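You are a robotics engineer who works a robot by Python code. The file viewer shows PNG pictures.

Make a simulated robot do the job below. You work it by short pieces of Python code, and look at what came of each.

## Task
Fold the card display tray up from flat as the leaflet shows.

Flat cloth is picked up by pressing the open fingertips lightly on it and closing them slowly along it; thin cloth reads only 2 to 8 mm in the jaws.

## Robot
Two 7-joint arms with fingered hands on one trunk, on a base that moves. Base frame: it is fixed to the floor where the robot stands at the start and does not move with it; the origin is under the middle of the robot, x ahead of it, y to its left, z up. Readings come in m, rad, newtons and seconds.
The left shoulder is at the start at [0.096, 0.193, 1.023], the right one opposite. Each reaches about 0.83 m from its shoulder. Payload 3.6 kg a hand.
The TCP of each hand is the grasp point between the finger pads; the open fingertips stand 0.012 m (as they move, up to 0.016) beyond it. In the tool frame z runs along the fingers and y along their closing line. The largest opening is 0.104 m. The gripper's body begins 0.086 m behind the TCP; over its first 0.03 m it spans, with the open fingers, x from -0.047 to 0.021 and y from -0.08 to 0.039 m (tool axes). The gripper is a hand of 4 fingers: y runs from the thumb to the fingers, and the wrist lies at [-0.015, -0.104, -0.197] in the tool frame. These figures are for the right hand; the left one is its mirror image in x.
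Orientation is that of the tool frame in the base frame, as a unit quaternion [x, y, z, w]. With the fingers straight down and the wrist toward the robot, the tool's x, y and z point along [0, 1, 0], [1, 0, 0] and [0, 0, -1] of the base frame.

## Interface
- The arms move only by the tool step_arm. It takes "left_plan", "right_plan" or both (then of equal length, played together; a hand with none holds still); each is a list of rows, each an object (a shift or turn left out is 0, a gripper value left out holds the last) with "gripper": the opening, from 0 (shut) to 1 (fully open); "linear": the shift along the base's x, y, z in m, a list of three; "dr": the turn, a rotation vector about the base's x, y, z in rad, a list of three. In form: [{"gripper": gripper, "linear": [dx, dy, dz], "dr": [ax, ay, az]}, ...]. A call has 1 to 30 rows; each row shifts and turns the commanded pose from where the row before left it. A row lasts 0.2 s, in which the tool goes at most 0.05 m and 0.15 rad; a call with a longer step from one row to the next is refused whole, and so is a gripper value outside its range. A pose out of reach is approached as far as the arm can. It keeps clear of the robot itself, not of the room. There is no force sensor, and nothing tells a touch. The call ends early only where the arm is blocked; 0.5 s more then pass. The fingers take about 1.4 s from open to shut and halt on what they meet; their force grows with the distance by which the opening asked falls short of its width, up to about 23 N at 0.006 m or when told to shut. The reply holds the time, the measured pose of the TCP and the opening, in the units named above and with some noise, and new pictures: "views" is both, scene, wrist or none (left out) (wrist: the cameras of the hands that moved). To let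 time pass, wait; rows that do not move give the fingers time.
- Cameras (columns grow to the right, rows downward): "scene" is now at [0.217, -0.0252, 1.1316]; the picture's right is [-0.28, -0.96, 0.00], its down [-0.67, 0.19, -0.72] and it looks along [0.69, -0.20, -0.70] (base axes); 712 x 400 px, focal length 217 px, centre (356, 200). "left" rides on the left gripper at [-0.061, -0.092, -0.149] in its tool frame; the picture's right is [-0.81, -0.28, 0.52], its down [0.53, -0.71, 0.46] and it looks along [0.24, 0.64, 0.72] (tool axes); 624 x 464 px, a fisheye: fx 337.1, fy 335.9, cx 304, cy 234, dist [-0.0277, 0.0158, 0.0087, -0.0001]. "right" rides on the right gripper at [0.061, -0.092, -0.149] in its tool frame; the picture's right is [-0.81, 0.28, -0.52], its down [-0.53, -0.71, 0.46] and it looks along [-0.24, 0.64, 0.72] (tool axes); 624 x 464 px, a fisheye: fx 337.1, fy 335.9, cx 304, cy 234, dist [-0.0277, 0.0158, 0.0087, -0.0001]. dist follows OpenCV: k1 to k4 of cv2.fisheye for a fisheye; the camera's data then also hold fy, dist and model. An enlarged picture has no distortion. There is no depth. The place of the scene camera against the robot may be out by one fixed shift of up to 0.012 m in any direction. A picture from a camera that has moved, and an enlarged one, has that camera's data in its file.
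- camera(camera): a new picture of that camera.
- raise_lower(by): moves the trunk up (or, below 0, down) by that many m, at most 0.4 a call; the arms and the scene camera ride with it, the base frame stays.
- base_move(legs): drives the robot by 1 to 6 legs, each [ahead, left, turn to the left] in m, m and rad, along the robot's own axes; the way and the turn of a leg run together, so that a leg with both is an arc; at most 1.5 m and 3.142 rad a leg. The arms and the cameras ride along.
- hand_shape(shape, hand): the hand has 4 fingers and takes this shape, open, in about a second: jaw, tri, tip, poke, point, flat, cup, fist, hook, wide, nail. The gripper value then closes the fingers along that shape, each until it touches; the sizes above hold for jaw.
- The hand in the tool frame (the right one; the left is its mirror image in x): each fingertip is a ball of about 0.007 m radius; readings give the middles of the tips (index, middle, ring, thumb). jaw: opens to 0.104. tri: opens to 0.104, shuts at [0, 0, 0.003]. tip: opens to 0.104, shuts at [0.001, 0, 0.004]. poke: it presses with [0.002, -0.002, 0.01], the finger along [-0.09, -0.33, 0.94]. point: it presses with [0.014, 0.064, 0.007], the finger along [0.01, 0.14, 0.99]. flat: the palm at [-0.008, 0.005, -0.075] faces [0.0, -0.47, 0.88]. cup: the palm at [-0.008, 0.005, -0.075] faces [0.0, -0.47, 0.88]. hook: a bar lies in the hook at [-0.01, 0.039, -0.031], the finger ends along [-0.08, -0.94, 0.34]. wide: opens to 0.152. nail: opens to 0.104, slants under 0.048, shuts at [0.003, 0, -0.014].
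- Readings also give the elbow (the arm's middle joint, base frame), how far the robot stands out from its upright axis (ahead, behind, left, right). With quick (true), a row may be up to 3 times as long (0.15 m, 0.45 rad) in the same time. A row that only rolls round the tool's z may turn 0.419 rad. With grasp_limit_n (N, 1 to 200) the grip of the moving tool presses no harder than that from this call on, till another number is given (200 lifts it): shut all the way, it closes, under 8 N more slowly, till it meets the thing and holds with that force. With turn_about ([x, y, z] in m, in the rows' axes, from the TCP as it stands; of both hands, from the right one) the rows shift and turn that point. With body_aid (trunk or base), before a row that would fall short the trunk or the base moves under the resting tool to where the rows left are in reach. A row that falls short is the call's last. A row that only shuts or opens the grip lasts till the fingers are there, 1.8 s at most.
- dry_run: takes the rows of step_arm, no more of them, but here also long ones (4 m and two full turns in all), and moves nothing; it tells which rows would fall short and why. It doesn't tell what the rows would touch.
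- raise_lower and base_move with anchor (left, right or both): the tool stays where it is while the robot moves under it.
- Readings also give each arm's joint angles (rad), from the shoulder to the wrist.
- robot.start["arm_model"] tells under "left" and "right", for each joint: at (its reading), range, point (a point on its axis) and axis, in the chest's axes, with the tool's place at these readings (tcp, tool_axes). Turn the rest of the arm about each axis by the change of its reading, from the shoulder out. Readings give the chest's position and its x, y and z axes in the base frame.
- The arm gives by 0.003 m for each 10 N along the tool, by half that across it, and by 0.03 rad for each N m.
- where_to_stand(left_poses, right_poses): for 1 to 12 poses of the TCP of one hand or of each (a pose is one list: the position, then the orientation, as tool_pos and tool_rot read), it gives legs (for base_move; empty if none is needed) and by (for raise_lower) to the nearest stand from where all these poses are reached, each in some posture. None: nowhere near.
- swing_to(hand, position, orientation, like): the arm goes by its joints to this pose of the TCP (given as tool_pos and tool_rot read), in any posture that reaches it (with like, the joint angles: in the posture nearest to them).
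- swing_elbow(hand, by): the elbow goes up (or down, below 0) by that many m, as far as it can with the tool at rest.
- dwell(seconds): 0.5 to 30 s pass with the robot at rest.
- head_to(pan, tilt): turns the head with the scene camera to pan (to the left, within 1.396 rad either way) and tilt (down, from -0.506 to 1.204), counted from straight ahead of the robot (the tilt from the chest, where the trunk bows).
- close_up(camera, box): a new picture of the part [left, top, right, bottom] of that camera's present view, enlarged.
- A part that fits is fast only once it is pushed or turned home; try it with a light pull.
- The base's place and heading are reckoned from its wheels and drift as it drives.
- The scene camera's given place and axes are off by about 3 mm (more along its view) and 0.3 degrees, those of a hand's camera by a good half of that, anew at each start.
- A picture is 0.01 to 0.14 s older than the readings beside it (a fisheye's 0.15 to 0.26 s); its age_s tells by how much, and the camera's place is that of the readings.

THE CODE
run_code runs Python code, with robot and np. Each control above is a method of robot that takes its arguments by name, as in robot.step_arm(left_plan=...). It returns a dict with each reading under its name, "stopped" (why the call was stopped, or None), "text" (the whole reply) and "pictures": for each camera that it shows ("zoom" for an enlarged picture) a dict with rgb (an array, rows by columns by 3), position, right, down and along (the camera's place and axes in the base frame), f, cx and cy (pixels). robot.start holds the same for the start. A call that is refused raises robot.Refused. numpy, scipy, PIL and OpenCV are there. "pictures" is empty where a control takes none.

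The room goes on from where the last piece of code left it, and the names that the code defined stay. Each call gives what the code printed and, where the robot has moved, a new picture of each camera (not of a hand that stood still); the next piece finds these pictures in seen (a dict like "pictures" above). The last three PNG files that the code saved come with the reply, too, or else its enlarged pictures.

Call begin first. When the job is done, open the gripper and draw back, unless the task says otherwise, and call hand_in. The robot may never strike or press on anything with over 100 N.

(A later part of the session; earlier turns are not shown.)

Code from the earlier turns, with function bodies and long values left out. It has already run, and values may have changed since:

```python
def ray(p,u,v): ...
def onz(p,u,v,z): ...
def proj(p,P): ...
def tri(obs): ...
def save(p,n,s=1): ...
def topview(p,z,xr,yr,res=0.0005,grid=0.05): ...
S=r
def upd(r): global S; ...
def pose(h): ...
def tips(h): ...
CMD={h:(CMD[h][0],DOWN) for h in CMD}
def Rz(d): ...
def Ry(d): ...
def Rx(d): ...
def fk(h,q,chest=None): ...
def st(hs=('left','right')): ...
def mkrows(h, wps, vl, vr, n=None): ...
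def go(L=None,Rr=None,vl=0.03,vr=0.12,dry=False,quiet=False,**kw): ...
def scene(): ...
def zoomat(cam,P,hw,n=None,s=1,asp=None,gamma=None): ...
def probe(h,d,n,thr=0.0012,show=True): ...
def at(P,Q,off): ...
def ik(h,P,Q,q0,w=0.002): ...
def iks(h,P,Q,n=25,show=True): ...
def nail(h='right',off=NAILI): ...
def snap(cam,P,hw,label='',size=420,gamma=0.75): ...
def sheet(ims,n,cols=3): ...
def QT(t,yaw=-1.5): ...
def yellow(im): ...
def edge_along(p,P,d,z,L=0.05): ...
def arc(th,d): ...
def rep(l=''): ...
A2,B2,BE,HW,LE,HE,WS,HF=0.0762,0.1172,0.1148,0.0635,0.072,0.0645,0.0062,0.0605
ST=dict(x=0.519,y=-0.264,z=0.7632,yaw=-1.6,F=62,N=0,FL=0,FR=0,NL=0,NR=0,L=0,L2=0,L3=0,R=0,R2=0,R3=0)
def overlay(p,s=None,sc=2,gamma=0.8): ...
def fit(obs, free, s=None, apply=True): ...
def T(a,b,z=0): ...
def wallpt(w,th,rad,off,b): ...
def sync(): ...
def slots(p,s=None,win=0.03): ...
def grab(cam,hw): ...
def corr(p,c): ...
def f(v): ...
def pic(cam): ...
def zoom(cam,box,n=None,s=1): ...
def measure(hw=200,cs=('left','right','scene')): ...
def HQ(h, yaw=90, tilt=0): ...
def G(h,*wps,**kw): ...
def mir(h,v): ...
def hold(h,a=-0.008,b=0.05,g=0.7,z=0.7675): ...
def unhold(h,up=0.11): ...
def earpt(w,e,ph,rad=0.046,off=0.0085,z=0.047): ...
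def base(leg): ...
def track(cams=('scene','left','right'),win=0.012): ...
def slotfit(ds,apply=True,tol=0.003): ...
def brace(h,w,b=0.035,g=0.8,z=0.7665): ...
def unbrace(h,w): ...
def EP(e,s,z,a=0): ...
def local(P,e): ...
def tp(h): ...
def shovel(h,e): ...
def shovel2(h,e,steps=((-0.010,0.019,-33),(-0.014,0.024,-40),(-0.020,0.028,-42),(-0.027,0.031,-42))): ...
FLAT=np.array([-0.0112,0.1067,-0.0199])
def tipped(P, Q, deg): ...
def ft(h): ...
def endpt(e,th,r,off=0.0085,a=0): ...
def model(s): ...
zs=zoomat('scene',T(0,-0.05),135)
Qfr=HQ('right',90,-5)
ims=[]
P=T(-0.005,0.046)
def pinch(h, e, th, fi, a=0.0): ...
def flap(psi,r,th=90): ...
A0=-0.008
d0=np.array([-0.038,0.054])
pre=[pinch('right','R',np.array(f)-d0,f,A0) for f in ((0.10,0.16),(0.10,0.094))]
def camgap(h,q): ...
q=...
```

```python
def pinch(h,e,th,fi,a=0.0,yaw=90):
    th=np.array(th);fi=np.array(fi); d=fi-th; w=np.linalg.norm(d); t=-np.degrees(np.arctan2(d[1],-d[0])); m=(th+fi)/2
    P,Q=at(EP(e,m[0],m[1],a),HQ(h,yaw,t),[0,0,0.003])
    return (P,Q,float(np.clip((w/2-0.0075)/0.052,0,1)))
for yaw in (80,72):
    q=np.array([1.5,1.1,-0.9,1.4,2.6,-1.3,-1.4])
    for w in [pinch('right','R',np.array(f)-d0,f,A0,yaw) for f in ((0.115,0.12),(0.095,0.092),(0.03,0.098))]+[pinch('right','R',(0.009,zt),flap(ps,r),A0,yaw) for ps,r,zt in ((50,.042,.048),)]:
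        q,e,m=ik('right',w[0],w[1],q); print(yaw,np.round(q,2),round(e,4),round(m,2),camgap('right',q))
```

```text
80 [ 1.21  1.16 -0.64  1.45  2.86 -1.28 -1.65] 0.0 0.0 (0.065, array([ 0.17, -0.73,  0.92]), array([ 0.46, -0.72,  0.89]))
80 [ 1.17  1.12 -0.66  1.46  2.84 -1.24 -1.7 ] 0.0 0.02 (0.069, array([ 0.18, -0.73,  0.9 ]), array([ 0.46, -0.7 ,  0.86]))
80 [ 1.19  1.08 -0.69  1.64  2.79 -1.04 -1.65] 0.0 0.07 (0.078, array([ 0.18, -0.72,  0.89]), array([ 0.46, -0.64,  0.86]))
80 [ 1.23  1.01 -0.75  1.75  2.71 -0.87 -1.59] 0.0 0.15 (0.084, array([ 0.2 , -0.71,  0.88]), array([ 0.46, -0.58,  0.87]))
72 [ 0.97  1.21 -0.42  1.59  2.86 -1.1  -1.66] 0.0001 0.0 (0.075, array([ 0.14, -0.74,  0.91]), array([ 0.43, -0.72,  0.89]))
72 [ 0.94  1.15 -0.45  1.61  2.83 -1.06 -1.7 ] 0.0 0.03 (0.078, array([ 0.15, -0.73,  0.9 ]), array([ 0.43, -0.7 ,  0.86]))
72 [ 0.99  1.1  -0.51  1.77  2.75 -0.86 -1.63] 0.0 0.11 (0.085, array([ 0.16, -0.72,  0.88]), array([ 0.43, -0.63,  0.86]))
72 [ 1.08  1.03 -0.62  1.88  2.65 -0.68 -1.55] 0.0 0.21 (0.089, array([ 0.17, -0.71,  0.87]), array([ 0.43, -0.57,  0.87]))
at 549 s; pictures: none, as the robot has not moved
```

```python
ap=lambda f,h='right',e='R',yaw=80: pinch(h,e,np.array(f)-d0,f,A0,yaw)
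G('right',ap((0.125,0.13)),ap((0.105,0.088)),vl=0.015,vr=0.08)
def lt(h,e): return [local(t,e)[1:].tolist() for t in tips(h)]
print(lt('right','R')); ims=[]
for f in ((0.055,0.090),(0.025,0.094),(-0.002,0.098),(-0.018,0.100)):
    G('right',ap(f),vl=0.004,quiet=True); print(lt('right','R')); ims.append(snap('scene',EP('R',0.02,0.06),75,str(f),size=350))
sheet(ims,'a',2)
```

```text
right pos [ 0.4805 -0.4935  0.8272] err mm [-2. -0.  1.] rot err deg [-0.4  0.6 -0.1] w 0.0517 jaw q [1.087, 1.063, -0.496, 1.428, 2.737, -1.295, -1.63]
[[0.1036, 0.0887], [0.1059, 0.0887], [0.1121, 0.0899], [0.1434, 0.0346]]
[[0.0538, 0.0918], [0.0562, 0.0918], [0.0625, 0.093], [0.0935, 0.0376]]
[[0.0247, 0.0937], [0.0265, 0.0947], [0.0327, 0.096], [0.0638, 0.0406]]
[[-0.0016, 0.0981], [0.0, 0.1], [0.0063, 0.1013], [0.0372, 0.0457]]
[[-0.0215, 0.1027], [-0.017, 0.1034], [-0.0108, 0.1045], [0.02, 0.049]]
at 561 s; pictures: scene, right, a.png
```

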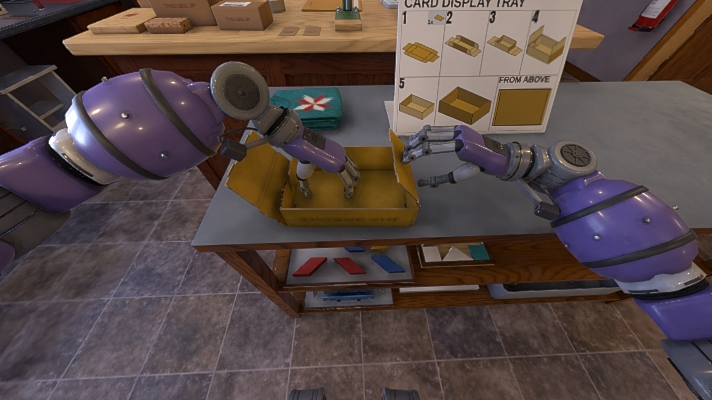

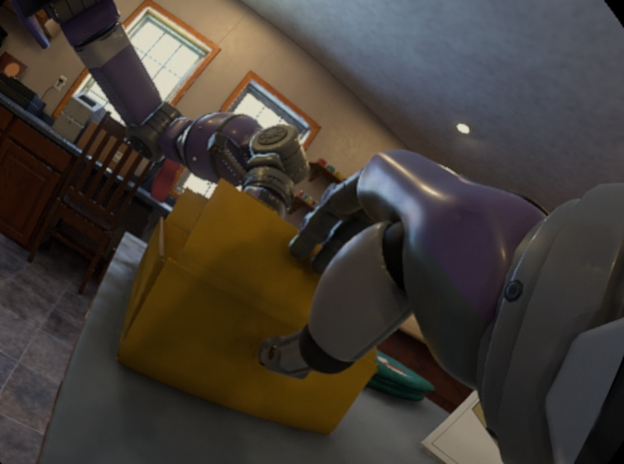

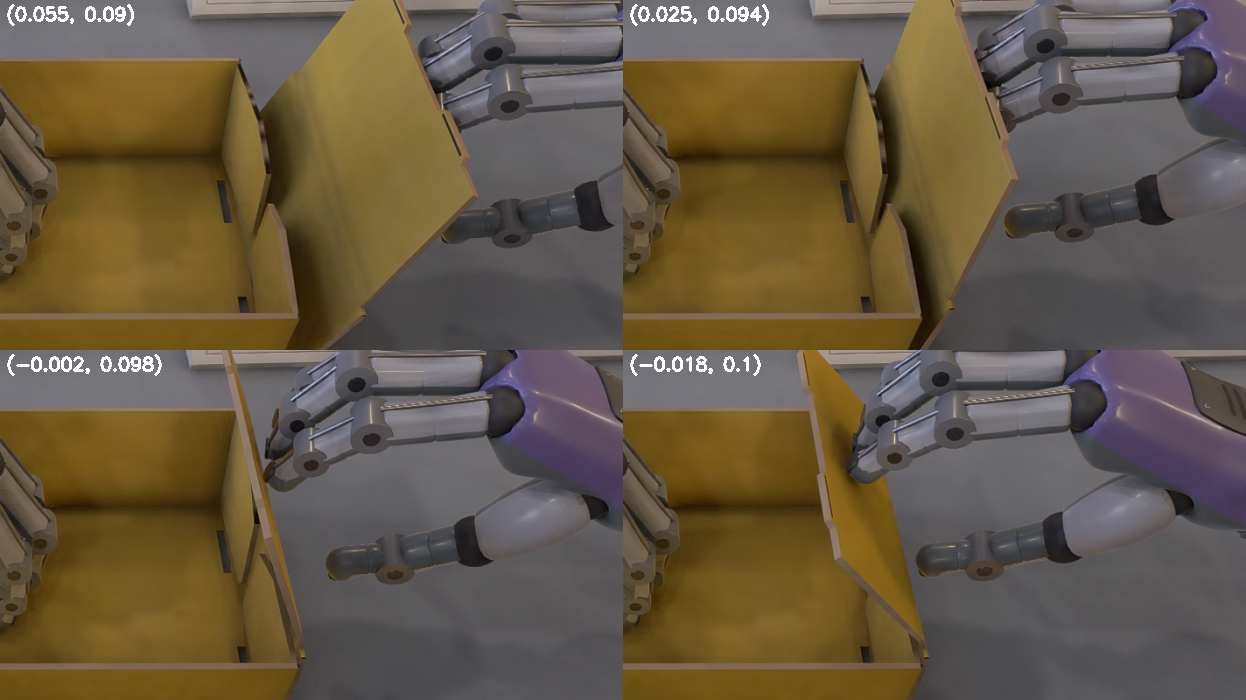

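```python
PS=[50,70,90,115,140,160,180]; RS=[.042,.044,.045,.043,.040,.036,.032]; ZT_=[.048,.048,.047,.045,.042,.038,.035]; YW=[80,83,86,89,91,93,95]
def roll(h,e,ps,ds=0.009,df=0.0):
    f=flap(ps,np.interp(ps,PS,RS))+[df,0]
    return pinch(h,e,(ds,np.interp(ps,PS,ZT_)),f,A0,np.interp(ps,PS,YW))
ims=[]
g0=roll('right','R',50)[2]
G('right',roll('right','R',50)[:2],vl=0.003,quiet=True); print(lt('right','R')); ims.append(snap('scene',EP('R',-0.02,0.05),65,'50',size=350))
for seg in ((60,70),(80,90)):
    G('right',*[roll('right','R',p)[:2] for p in seg],vl=0.003,vr=0.04,quiet=True); print(lt('right','R')); ims.append(snap('scene',EP('R',-0.02,0.05),65,str(seg[-1]),size=350))
G('right',roll('right','R',100)[:2],roll('right','R',110),vl=0.003,vr=0.04,quiet=True); print(lt('right','R')); ims.append(snap('scene',EP('R',-0.02,0.05),65,'110',size=350))
sheet(ims,'a',2); save(zoomat('left',EP('R',-0.02,0.04),120),'b',1.5); save(zoomat('right',EP('R',0,0.05,-0.06),120),'c',1.2)
```

```text
[[-0.0289, 0.1038], [-0.0268, 0.1053], [-0.0206, 0.1065], [0.0103, 0.0509]]
[[-0.0412, 0.0931], [-0.0401, 0.0935], [-0.0351, 0.0957], [0.0085, 0.0509]]
[[-0.0484, 0.0776], [-0.0482, 0.0774], [-0.0446, 0.0801], [0.0118, 0.0481]]
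[[-0.044, 0.0613], [-0.0467, 0.0609], [-0.041, 0.0641], [0.0099, 0.0465]]
at 568 s; pictures: scene, right, a.png, b.png, c.png
```

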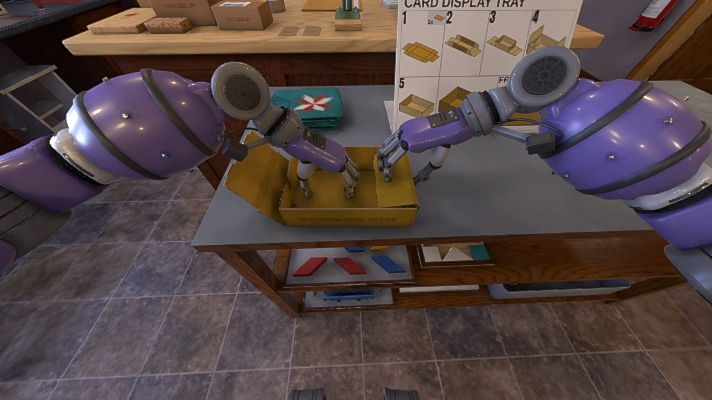

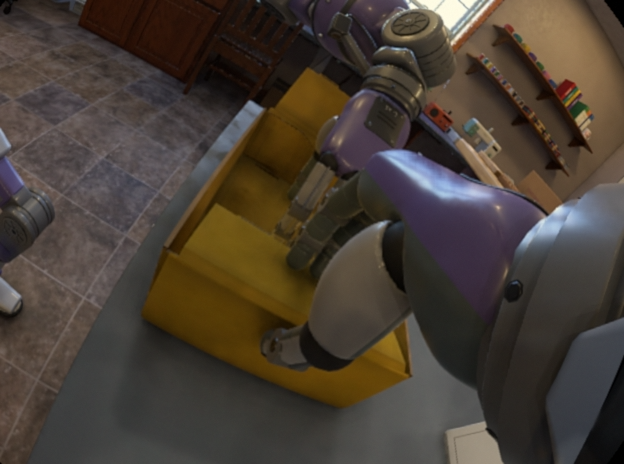

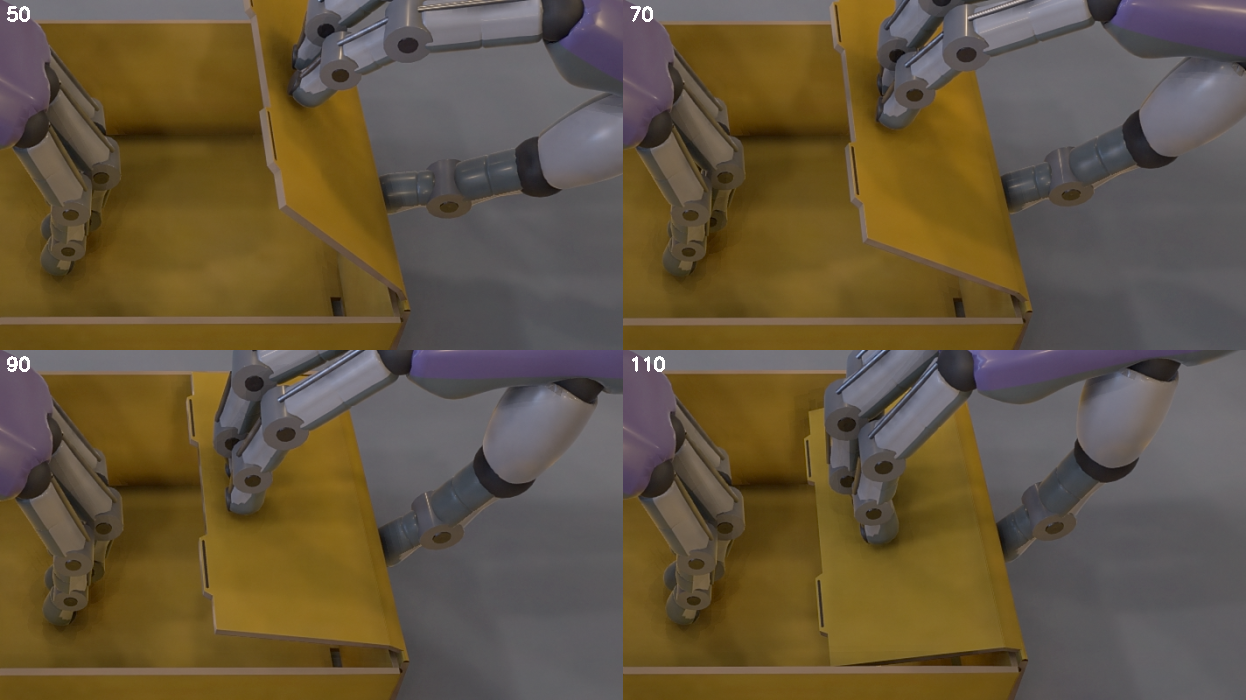

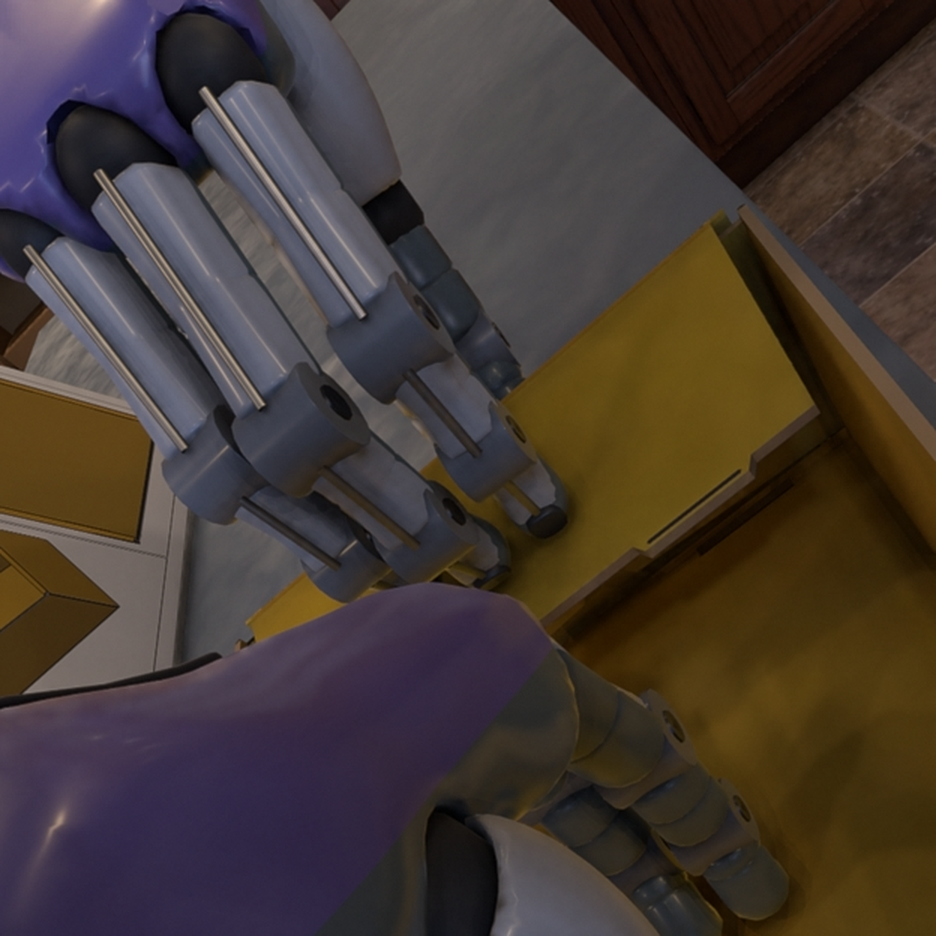

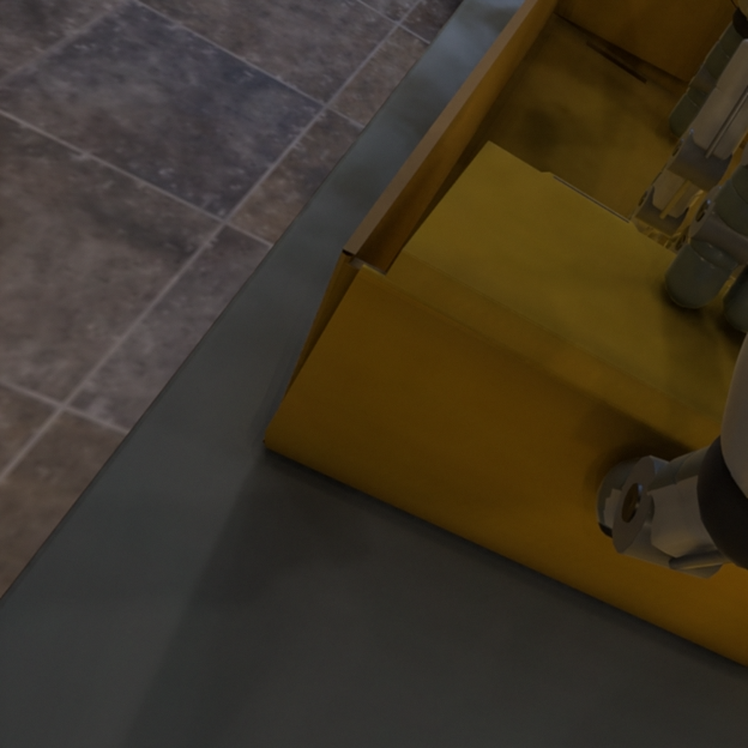

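```python
ims=[]
for seg in ((122,132),(141,149),(157,165)):
    G('right',*[roll('right','R',p) for p in seg],vl=0.004,vr=0.05,quiet=True); upd(robot.dwell(seconds=0.5)); print(lt('right','R'),S['right_grip_width']); ims.append(snap('scene',EP('R',-0.02,0.04),59,str(seg[-1]),size=350))
sheet(ims,'a',2); save(zoomat('left',EP('R',-0.01,0.02,-0.03),75),'b',1.5)
```

```text
[[-0.0385, 0.0463], [-0.0395, 0.0481], [-0.0346, 0.0507], [0.0086, 0.0462]] 0.0339
[[-0.0288, 0.0407], [-0.0312, 0.0399], [-0.0282, 0.0433], [0.0083, 0.0445]] 0.0268
[[-0.0188, 0.0355], [-0.0222, 0.0363], [-0.0208, 0.041], [0.0083, 0.0422]] 0.0194
at 574 s; pictures: scene, right, a.png, b.png
```

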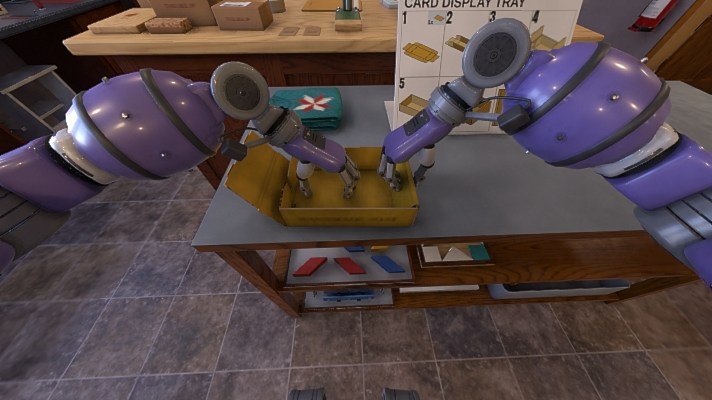

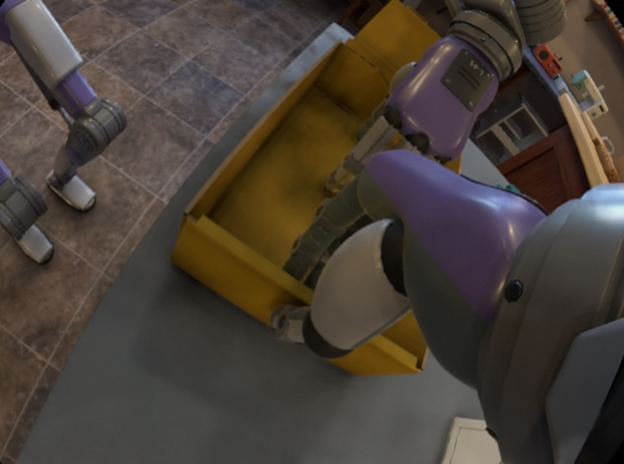

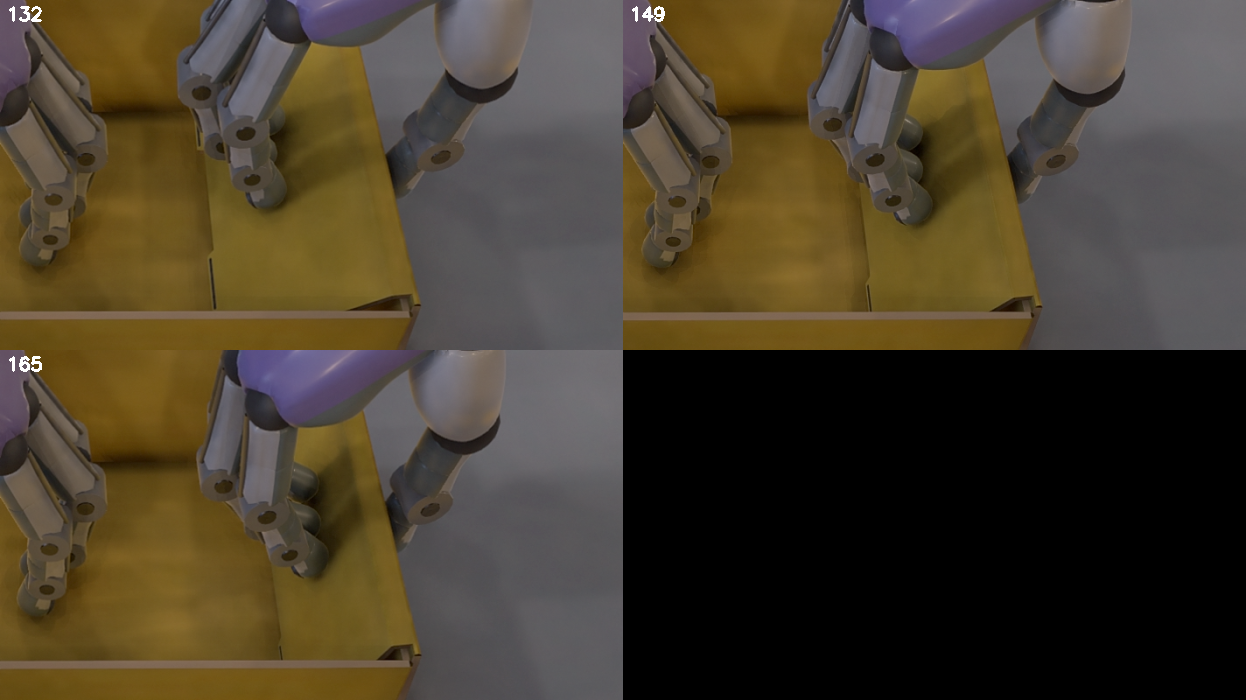

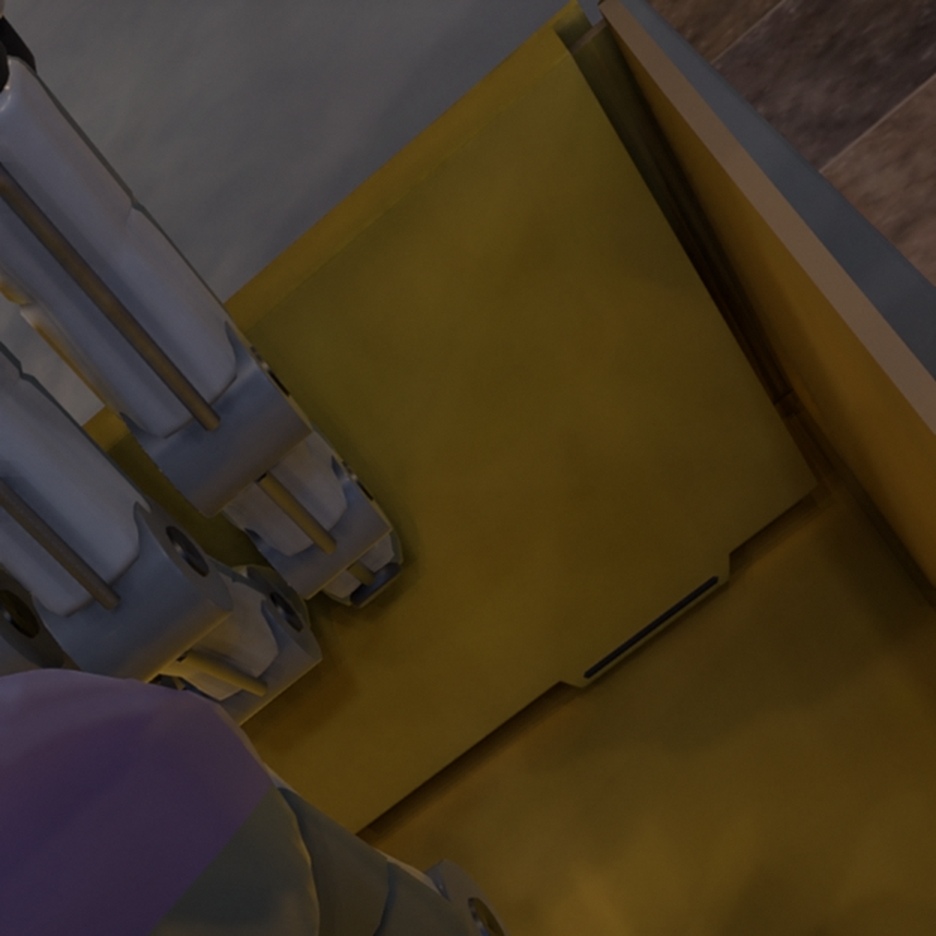

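```python
G('right',roll('right','R',172),roll('right','R',180),vl=0.003,vr=0.05,quiet=True,grasp_limit_n=15); upd(robot.dwell(seconds=0.6)); print(lt('right','R'),S['right_grip_width'])
save(zoomat('left',EP('R',-0.01,0.02,-0.03),75),'a',1.2,) 
G('right',(None,None,0.03),quiet=True); upd(robot.dwell(seconds=0.8)); print(lt('right','R'),S['right_grip_width'])
save(zoomat('left',EP('R',-0.01,0.02,-0.03),75),'b',1.2); save(zoomat('scene',EP('R',-0.02,0.03),59),'c',1.5)
```

```text
[[-0.0207, 0.0354], [-0.0225, 0.0372], [-0.0198, 0.0404], [0.0073, 0.043]] 0.0187
[[-0.0205, 0.0354], [-0.0223, 0.0372], [-0.0196, 0.0404], [0.0074, 0.0423]] 0.0187
at 576 s; pictures: scene, a.png, b.png, c.png
```

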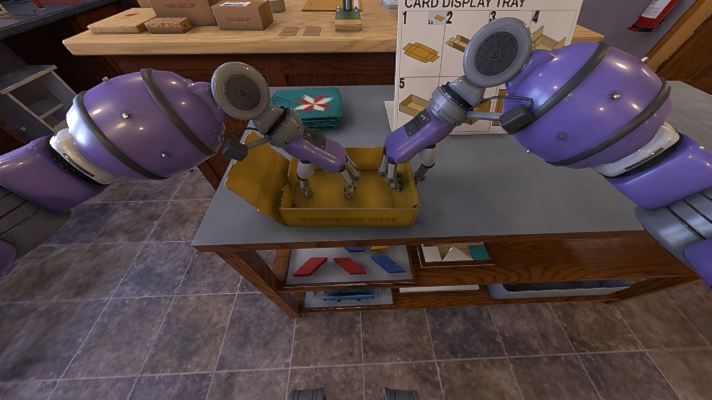

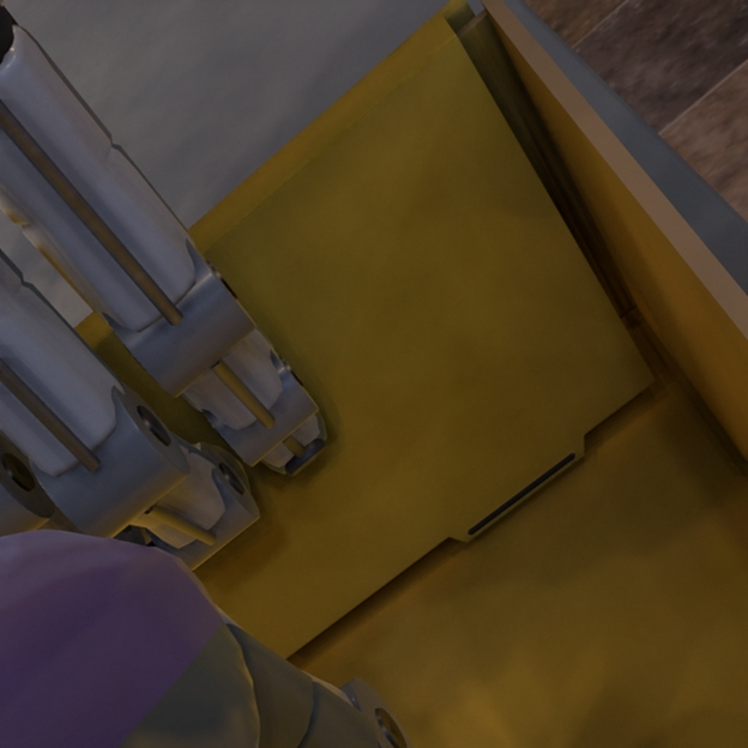

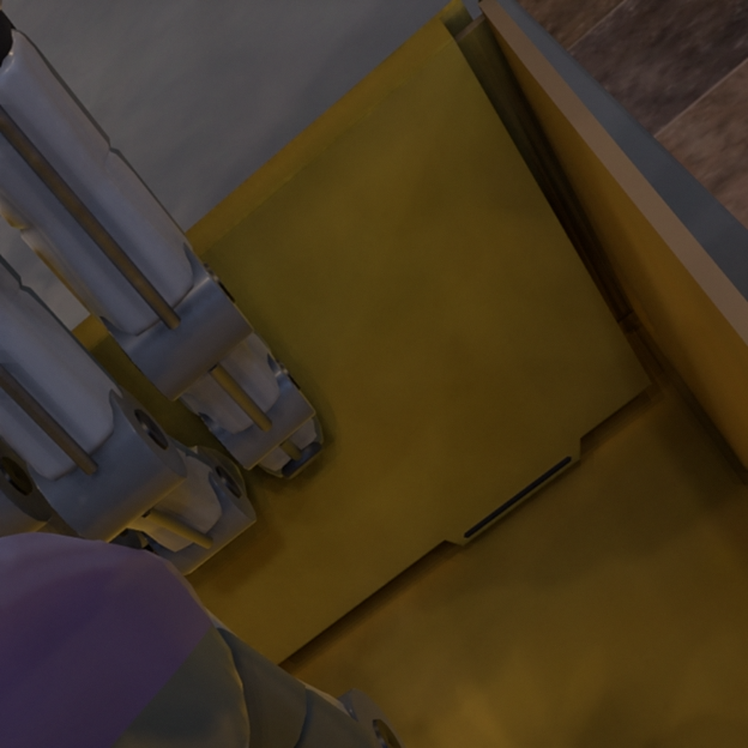

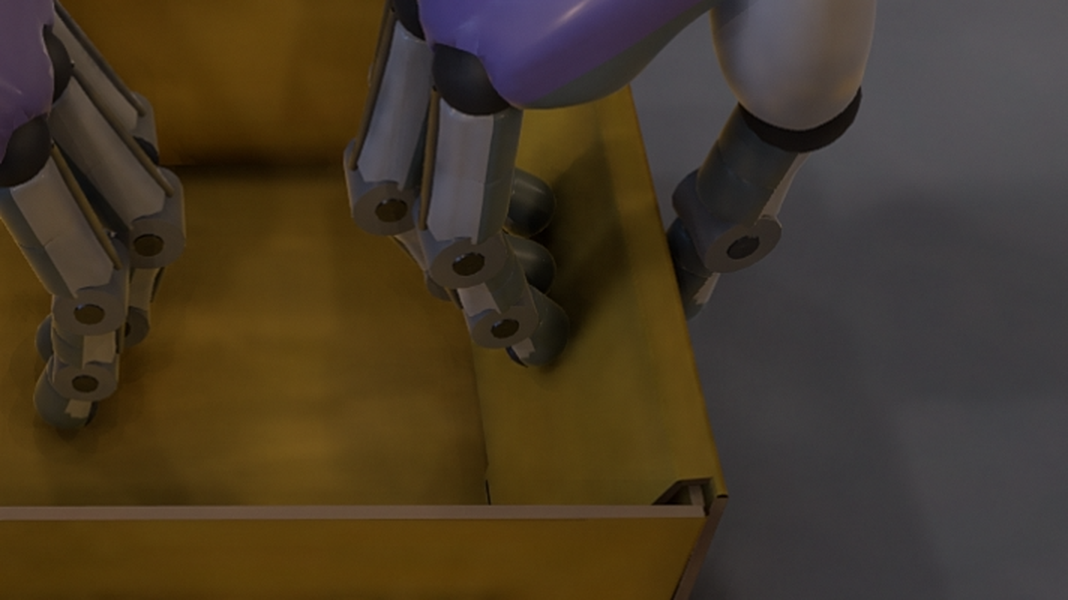

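```python
import inspect
st()
print(CMD)
print(lt('right','R'))
print(PS,RS,ZT_,YW,d0,A0)
```

```text
left pos [ 0.4848 -0.2054  0.7755] err mm [ 1.5 -1.6  8.5] rot err deg [-0.7 -0.5  0.2] w 0.0645 jaw q [1.829, 0.719, -1.204, 1.772, 1.655, -1.194, -0.614]
right pos [ 0.4823 -0.3614  0.8058] err mm [0.6 2.3 6.3] rot err deg [ 0.3 -0.3 -0.4] w 0.0187 jaw q [1.791, 0.71, -1.005, 1.768, 1.621, -1.513, -0.691]
{'left': (array([ 0.4833, -0.2038,  0.767 ]), Rotation.from_matrix(array([[ 0.9998,  0.0208, -0.0005],
                            [ 0.0208, -0.9994,  0.0262],
                            [ 0.    , -0.0262, -0.9997]]))), 'right': (array([ 0.4817, -0.3637,  0.7995]), Rotation.from_matrix(array([[-0.9953, -0.0952,  0.0149],
                            [-0.0964,  0.9834, -0.1535],
                            [-0.    , -0.1542, -0.988 ]])))}
[[-0.0205, 0.0354], [-0.0223, 0.0372], [-0.0196, 0.0404], [0.0074, 0.0423]]
[50, 70, 90, 115, 140, 160, 180] [0.042, 0.044, 0.045, 0.043, 0.04, 0.036, 0.032] [0.048, 0.048, 0.047, 0.045, 0.042, 0.038, 0.035] [80, 83, 86, 89, 91, 93, 95] [-0.038  0.054] -0.008
at 576 s; pictures: none, as the robot has not moved
```

```python
a=robot.camera(camera='left')['pictures']['left']
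b=robot.camera(camera='scene')['pictures']['scene']
c=robot.camera(camera='right')['pictures']['right']
save(np.hstack([a['rgb'],c['rgb']]),'w.png')
z=zoomat('scene',EP('R',-0.03,0.02),70,'s.png')
z=zoomat('left',EP('R',-0.01,0.01),70,'l.png')
```

```text
at 576 s; pictures: w.png.png, s.png.png, l.png.png
```

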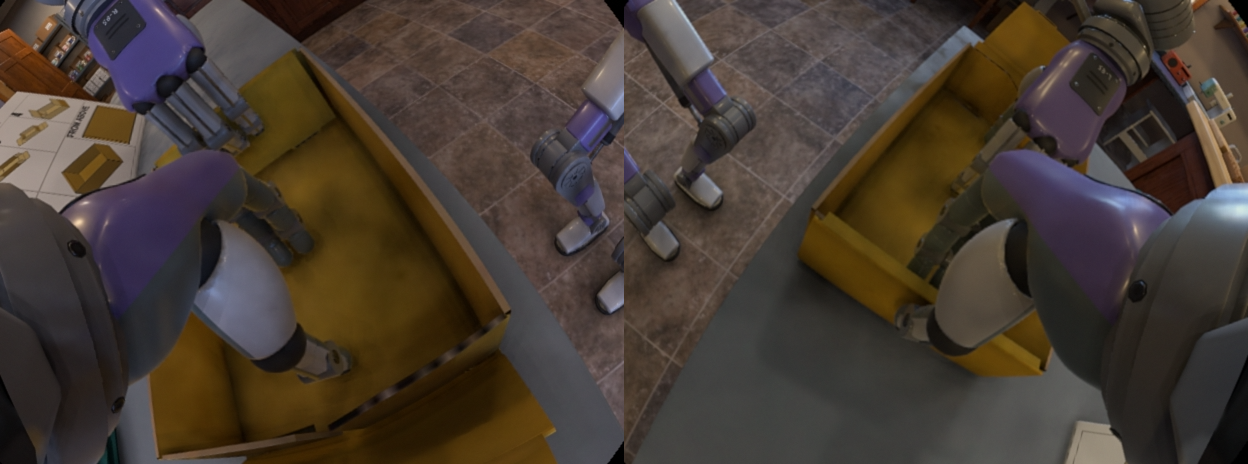

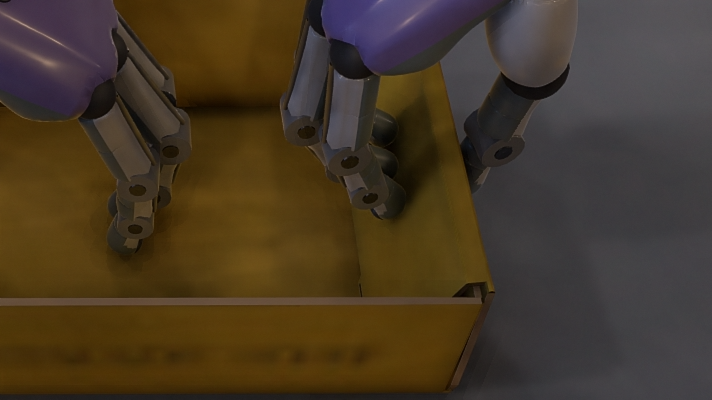

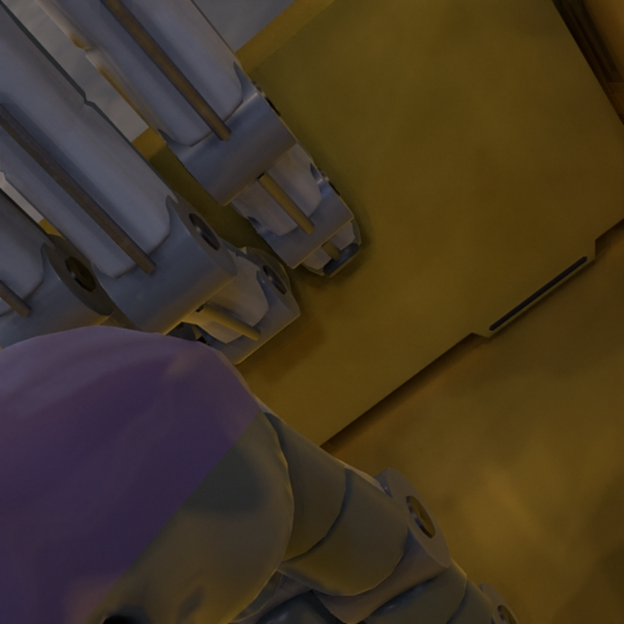

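```python
import cv2
z=zoomat('left',T(-0.0407,-0.105,0.0),40)
im=z['rgb'].copy()
im=np.clip((im/255.)**0.6*255,0,255).astype(np.uint8)
for b,col in ((-0.1118,(255,0,0)),(-0.105,(0,255,0)),(-0.098,(0,0,255)),(-0.091,(255,255,255))):
    for a in (-0.0407-0.012,-0.0407+0.012):
        c=proj(z,T(a,b,0))[0]; cv2.circle(im,(int(c[0]),int(c[1])),3,col,-1)
save(im,'l')
print(ST, B2, HE, WS)
```

```text
{'x': np.float64(0.4886898431347324), 'y': np.float64(-0.24976821018906983), 'z': np.float64(0.7634338340009056), 'yaw': np.float64(0.531551415505807), 'F': np.float64(83.73413505771555), 'N': np.float64(85.42542375982539), 'FL': 85, 'FR': 83, 'NL': 84, 'NR': 87, 'L': np.float64(55.573310048026514), 'L2': 5, 'L3': np.float64(0.7523414042731946), 'R': 55, 'R2': 3, 'R3': 3, 'pitch': 0, 'roll': 0} 0.1172 0.0645 0.0062
at 576 s; pictures: l.png
```

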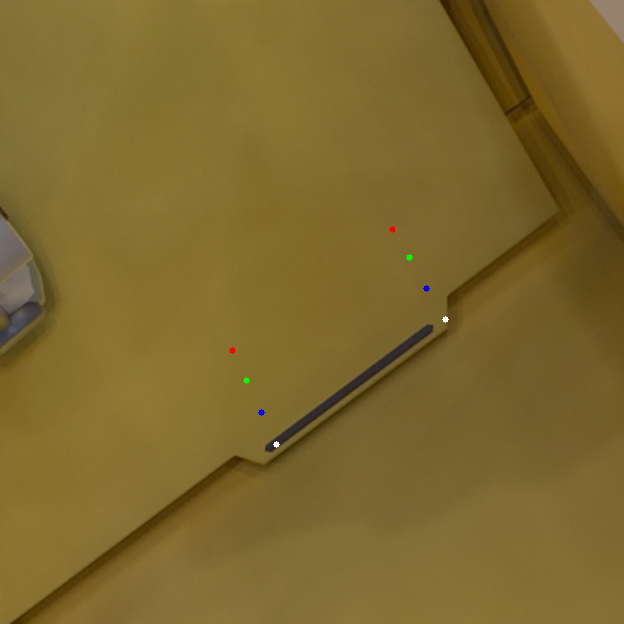

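```python
h='right'
for i in range(3):
    G(h,(CMD[h][0]+[0,0,0.0025],None),vl=0.0015)
    print(lt(h,'R'))
upd(robot.dwell(seconds=0.6)); st()
z=zoomat('left',T(-0.0407,-0.105,0.0),60,'l',gamma=0.6)
```

```text
right pos [ 0.4828 -0.3607  0.8066] err mm [1.1 3.  4.6] rot err deg [ 0.  -0.3 -0.3] w 0.018 jaw q [1.792, 0.709, -1.005, 1.766, 1.621, -1.518, -0.688]
[[-0.0212, 0.0362], [-0.023, 0.0379], [-0.0203, 0.0418], [0.0066, 0.0438]]
right pos [ 0.4811 -0.3622  0.8074] err mm [-0.6  1.5  2.9] rot err deg [-0.1  0.  -0.6] w 0.0161 jaw q [1.794, 0.709, -1.005, 1.768, 1.623, -1.52, -0.686]
[[-0.0197, 0.037], [-0.0205, 0.0378], [-0.0187, 0.0424], [0.0081, 0.0446]]
right pos [ 0.4811 -0.3623  0.8079] err mm [-0.6  1.4  0.9] rot err deg [-0.1  0.  -0.6] w 0.0149 jaw q [1.796, 0.709, -1.005, 1.768, 1.625, -1.524, -0.684]
[[-0.0196, 0.0375], [-0.02, 0.038], [-0.0186, 0.0429], [0.0082, 0.0451]]
left pos [ 0.4842 -0.2059  0.7755] err mm [ 0.9 -2.1  8.5] rot err deg [-0.8 -0.4 -0.1] w 0.0637 jaw q [1.829, 0.719, -1.206, 1.773, 1.656, -1.194, -0.614]
right pos [ 0.4811 -0.3623  0.8079] err mm [-0.6  1.4  0.9] rot err deg [-0.1  0.  -0.6] w 0.0148 jaw q [1.796, 0.709, -1.005, 1.768, 1.625, -1.524, -0.684]
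at 579 s; pictures: scene, right, l.png
```

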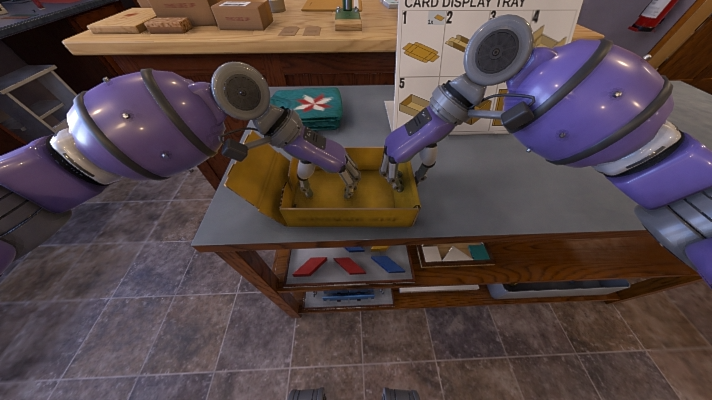

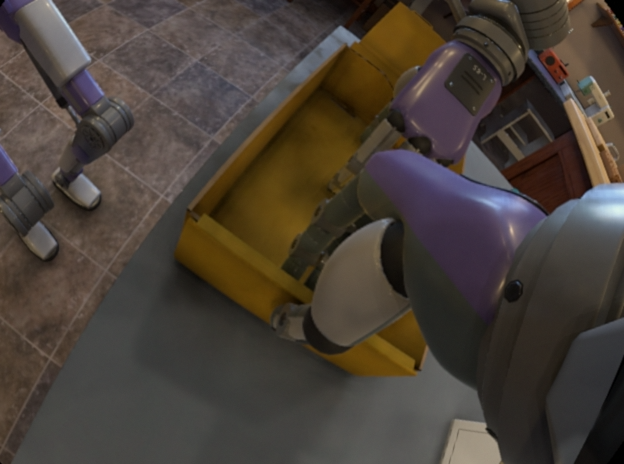

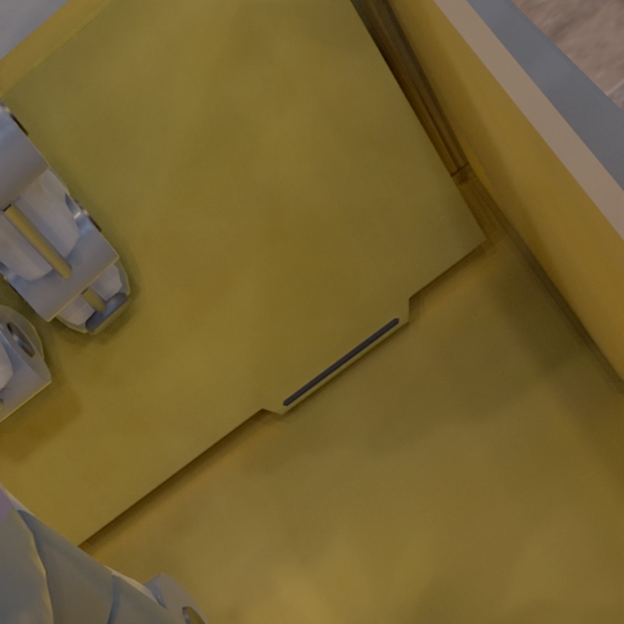

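```python
def tabpic(cam,e,n='l',hw=50,a=-0.0407):
    s=1 if e=='L' else -1
    z=zoomat(cam,T(a,s*0.105,0.0),hw)
    im=np.clip((z['rgb']/255.)**0.6*255,0,255).astype(np.uint8)
    for b,col in ((0.1118,(255,0,0)),(0.105,(0,255,0)),(0.098,(0,0,255)),(0.091,(255,255,255))):
        for aa in (a-0.016,a+0.016):
            c=proj(z,T(aa,s*b,0))[0]; cv2.circle(im,(int(c[0]),int(c[1])),2,col,-1)
    if n: save(im,n)
    return im
G(h,(CMD[h][0]+[0,0,0.002],None),vl=0.001)
print(lt(h,'R'))
G(h,(None,None,0.0),grasp_limit_n=200)
upd(robot.dwell(seconds=1.0)); st(); print(lt(h,'R'))
tabpic('left','R');
```

```text
right pos [ 0.4825 -0.364   0.8098] err mm [ 0.8 -0.3  0.8] rot err deg [-0.1  0.1 -0.6] w 0.015 jaw q [1.798, 0.71, -1.002, 1.766, 1.628, -1.527, -0.684]
[[-0.0165, 0.0402], [-0.0183, 0.041], [-0.0169, 0.0444], [0.0097, 0.0448]]
right pos [ 0.4827 -0.3639  0.8102] err mm [ 1.  -0.2  1.2] rot err deg [ 0.   0.  -0.7] w 0.013 jaw q [1.798, 0.71, -1.002, 1.766, 1.628, -1.525, -0.684]
left pos [ 0.4848 -0.2065  0.7765] err mm [ 1.5 -2.7  9.5] rot err deg [-0.9 -0.4 -0.2] w 0.0635 jaw q [1.829, 0.717, -1.204, 1.773, 1.658, -1.192, -0.616]
right pos [ 0.4824 -0.364   0.8103] err mm [ 0.7 -0.3  1.3] rot err deg [ 0.1  0.2 -0.5] w 0.0128 jaw q [1.798, 0.71, -1.0, 1.766, 1.63, -1.527, -0.688]
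[[-0.0155, 0.0409], [-0.0168, 0.0424], [-0.0146, 0.0472], [0.0106, 0.0462]]
at 582 s; pictures: scene, l.png
```

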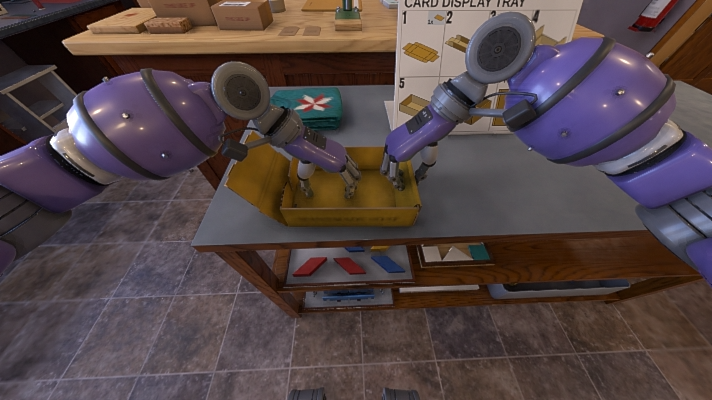

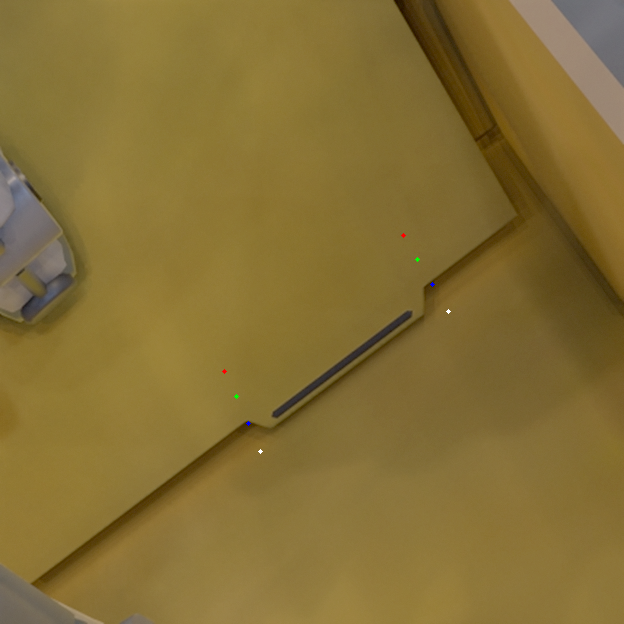

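```python
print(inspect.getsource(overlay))
S2=dict(ST); S2.update(R=90,R2=85,R3=83)
z1=zoomat('left',T(-0.03,-0.08,0.02),130)
z2=zoomat('scene',T(-0.03,-0.07,0.02),60)
z3=zoomat('right',T(-0.06,-0.11,0.03),100)
for i,z in enumerate((z1,z2,z3)):
    o=overlay(z,S2,1)
    print(type(o))
    save(np.hstack([np.clip((z['rgb']/255.)**0.6*255,0,255).astype(np.uint8),o]),'o%d'%i)
```

```text
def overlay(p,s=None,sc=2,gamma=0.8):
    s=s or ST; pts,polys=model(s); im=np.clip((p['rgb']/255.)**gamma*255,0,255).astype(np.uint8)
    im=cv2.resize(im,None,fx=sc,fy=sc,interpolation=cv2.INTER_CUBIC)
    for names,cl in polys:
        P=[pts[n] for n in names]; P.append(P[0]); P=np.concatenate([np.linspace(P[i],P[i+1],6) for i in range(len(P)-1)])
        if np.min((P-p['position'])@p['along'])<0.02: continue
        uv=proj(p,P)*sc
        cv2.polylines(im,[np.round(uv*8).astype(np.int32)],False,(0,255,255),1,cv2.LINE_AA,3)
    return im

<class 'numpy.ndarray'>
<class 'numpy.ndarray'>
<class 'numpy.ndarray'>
at 582 s; pictures: o0.png, o1.png, o2.png
```

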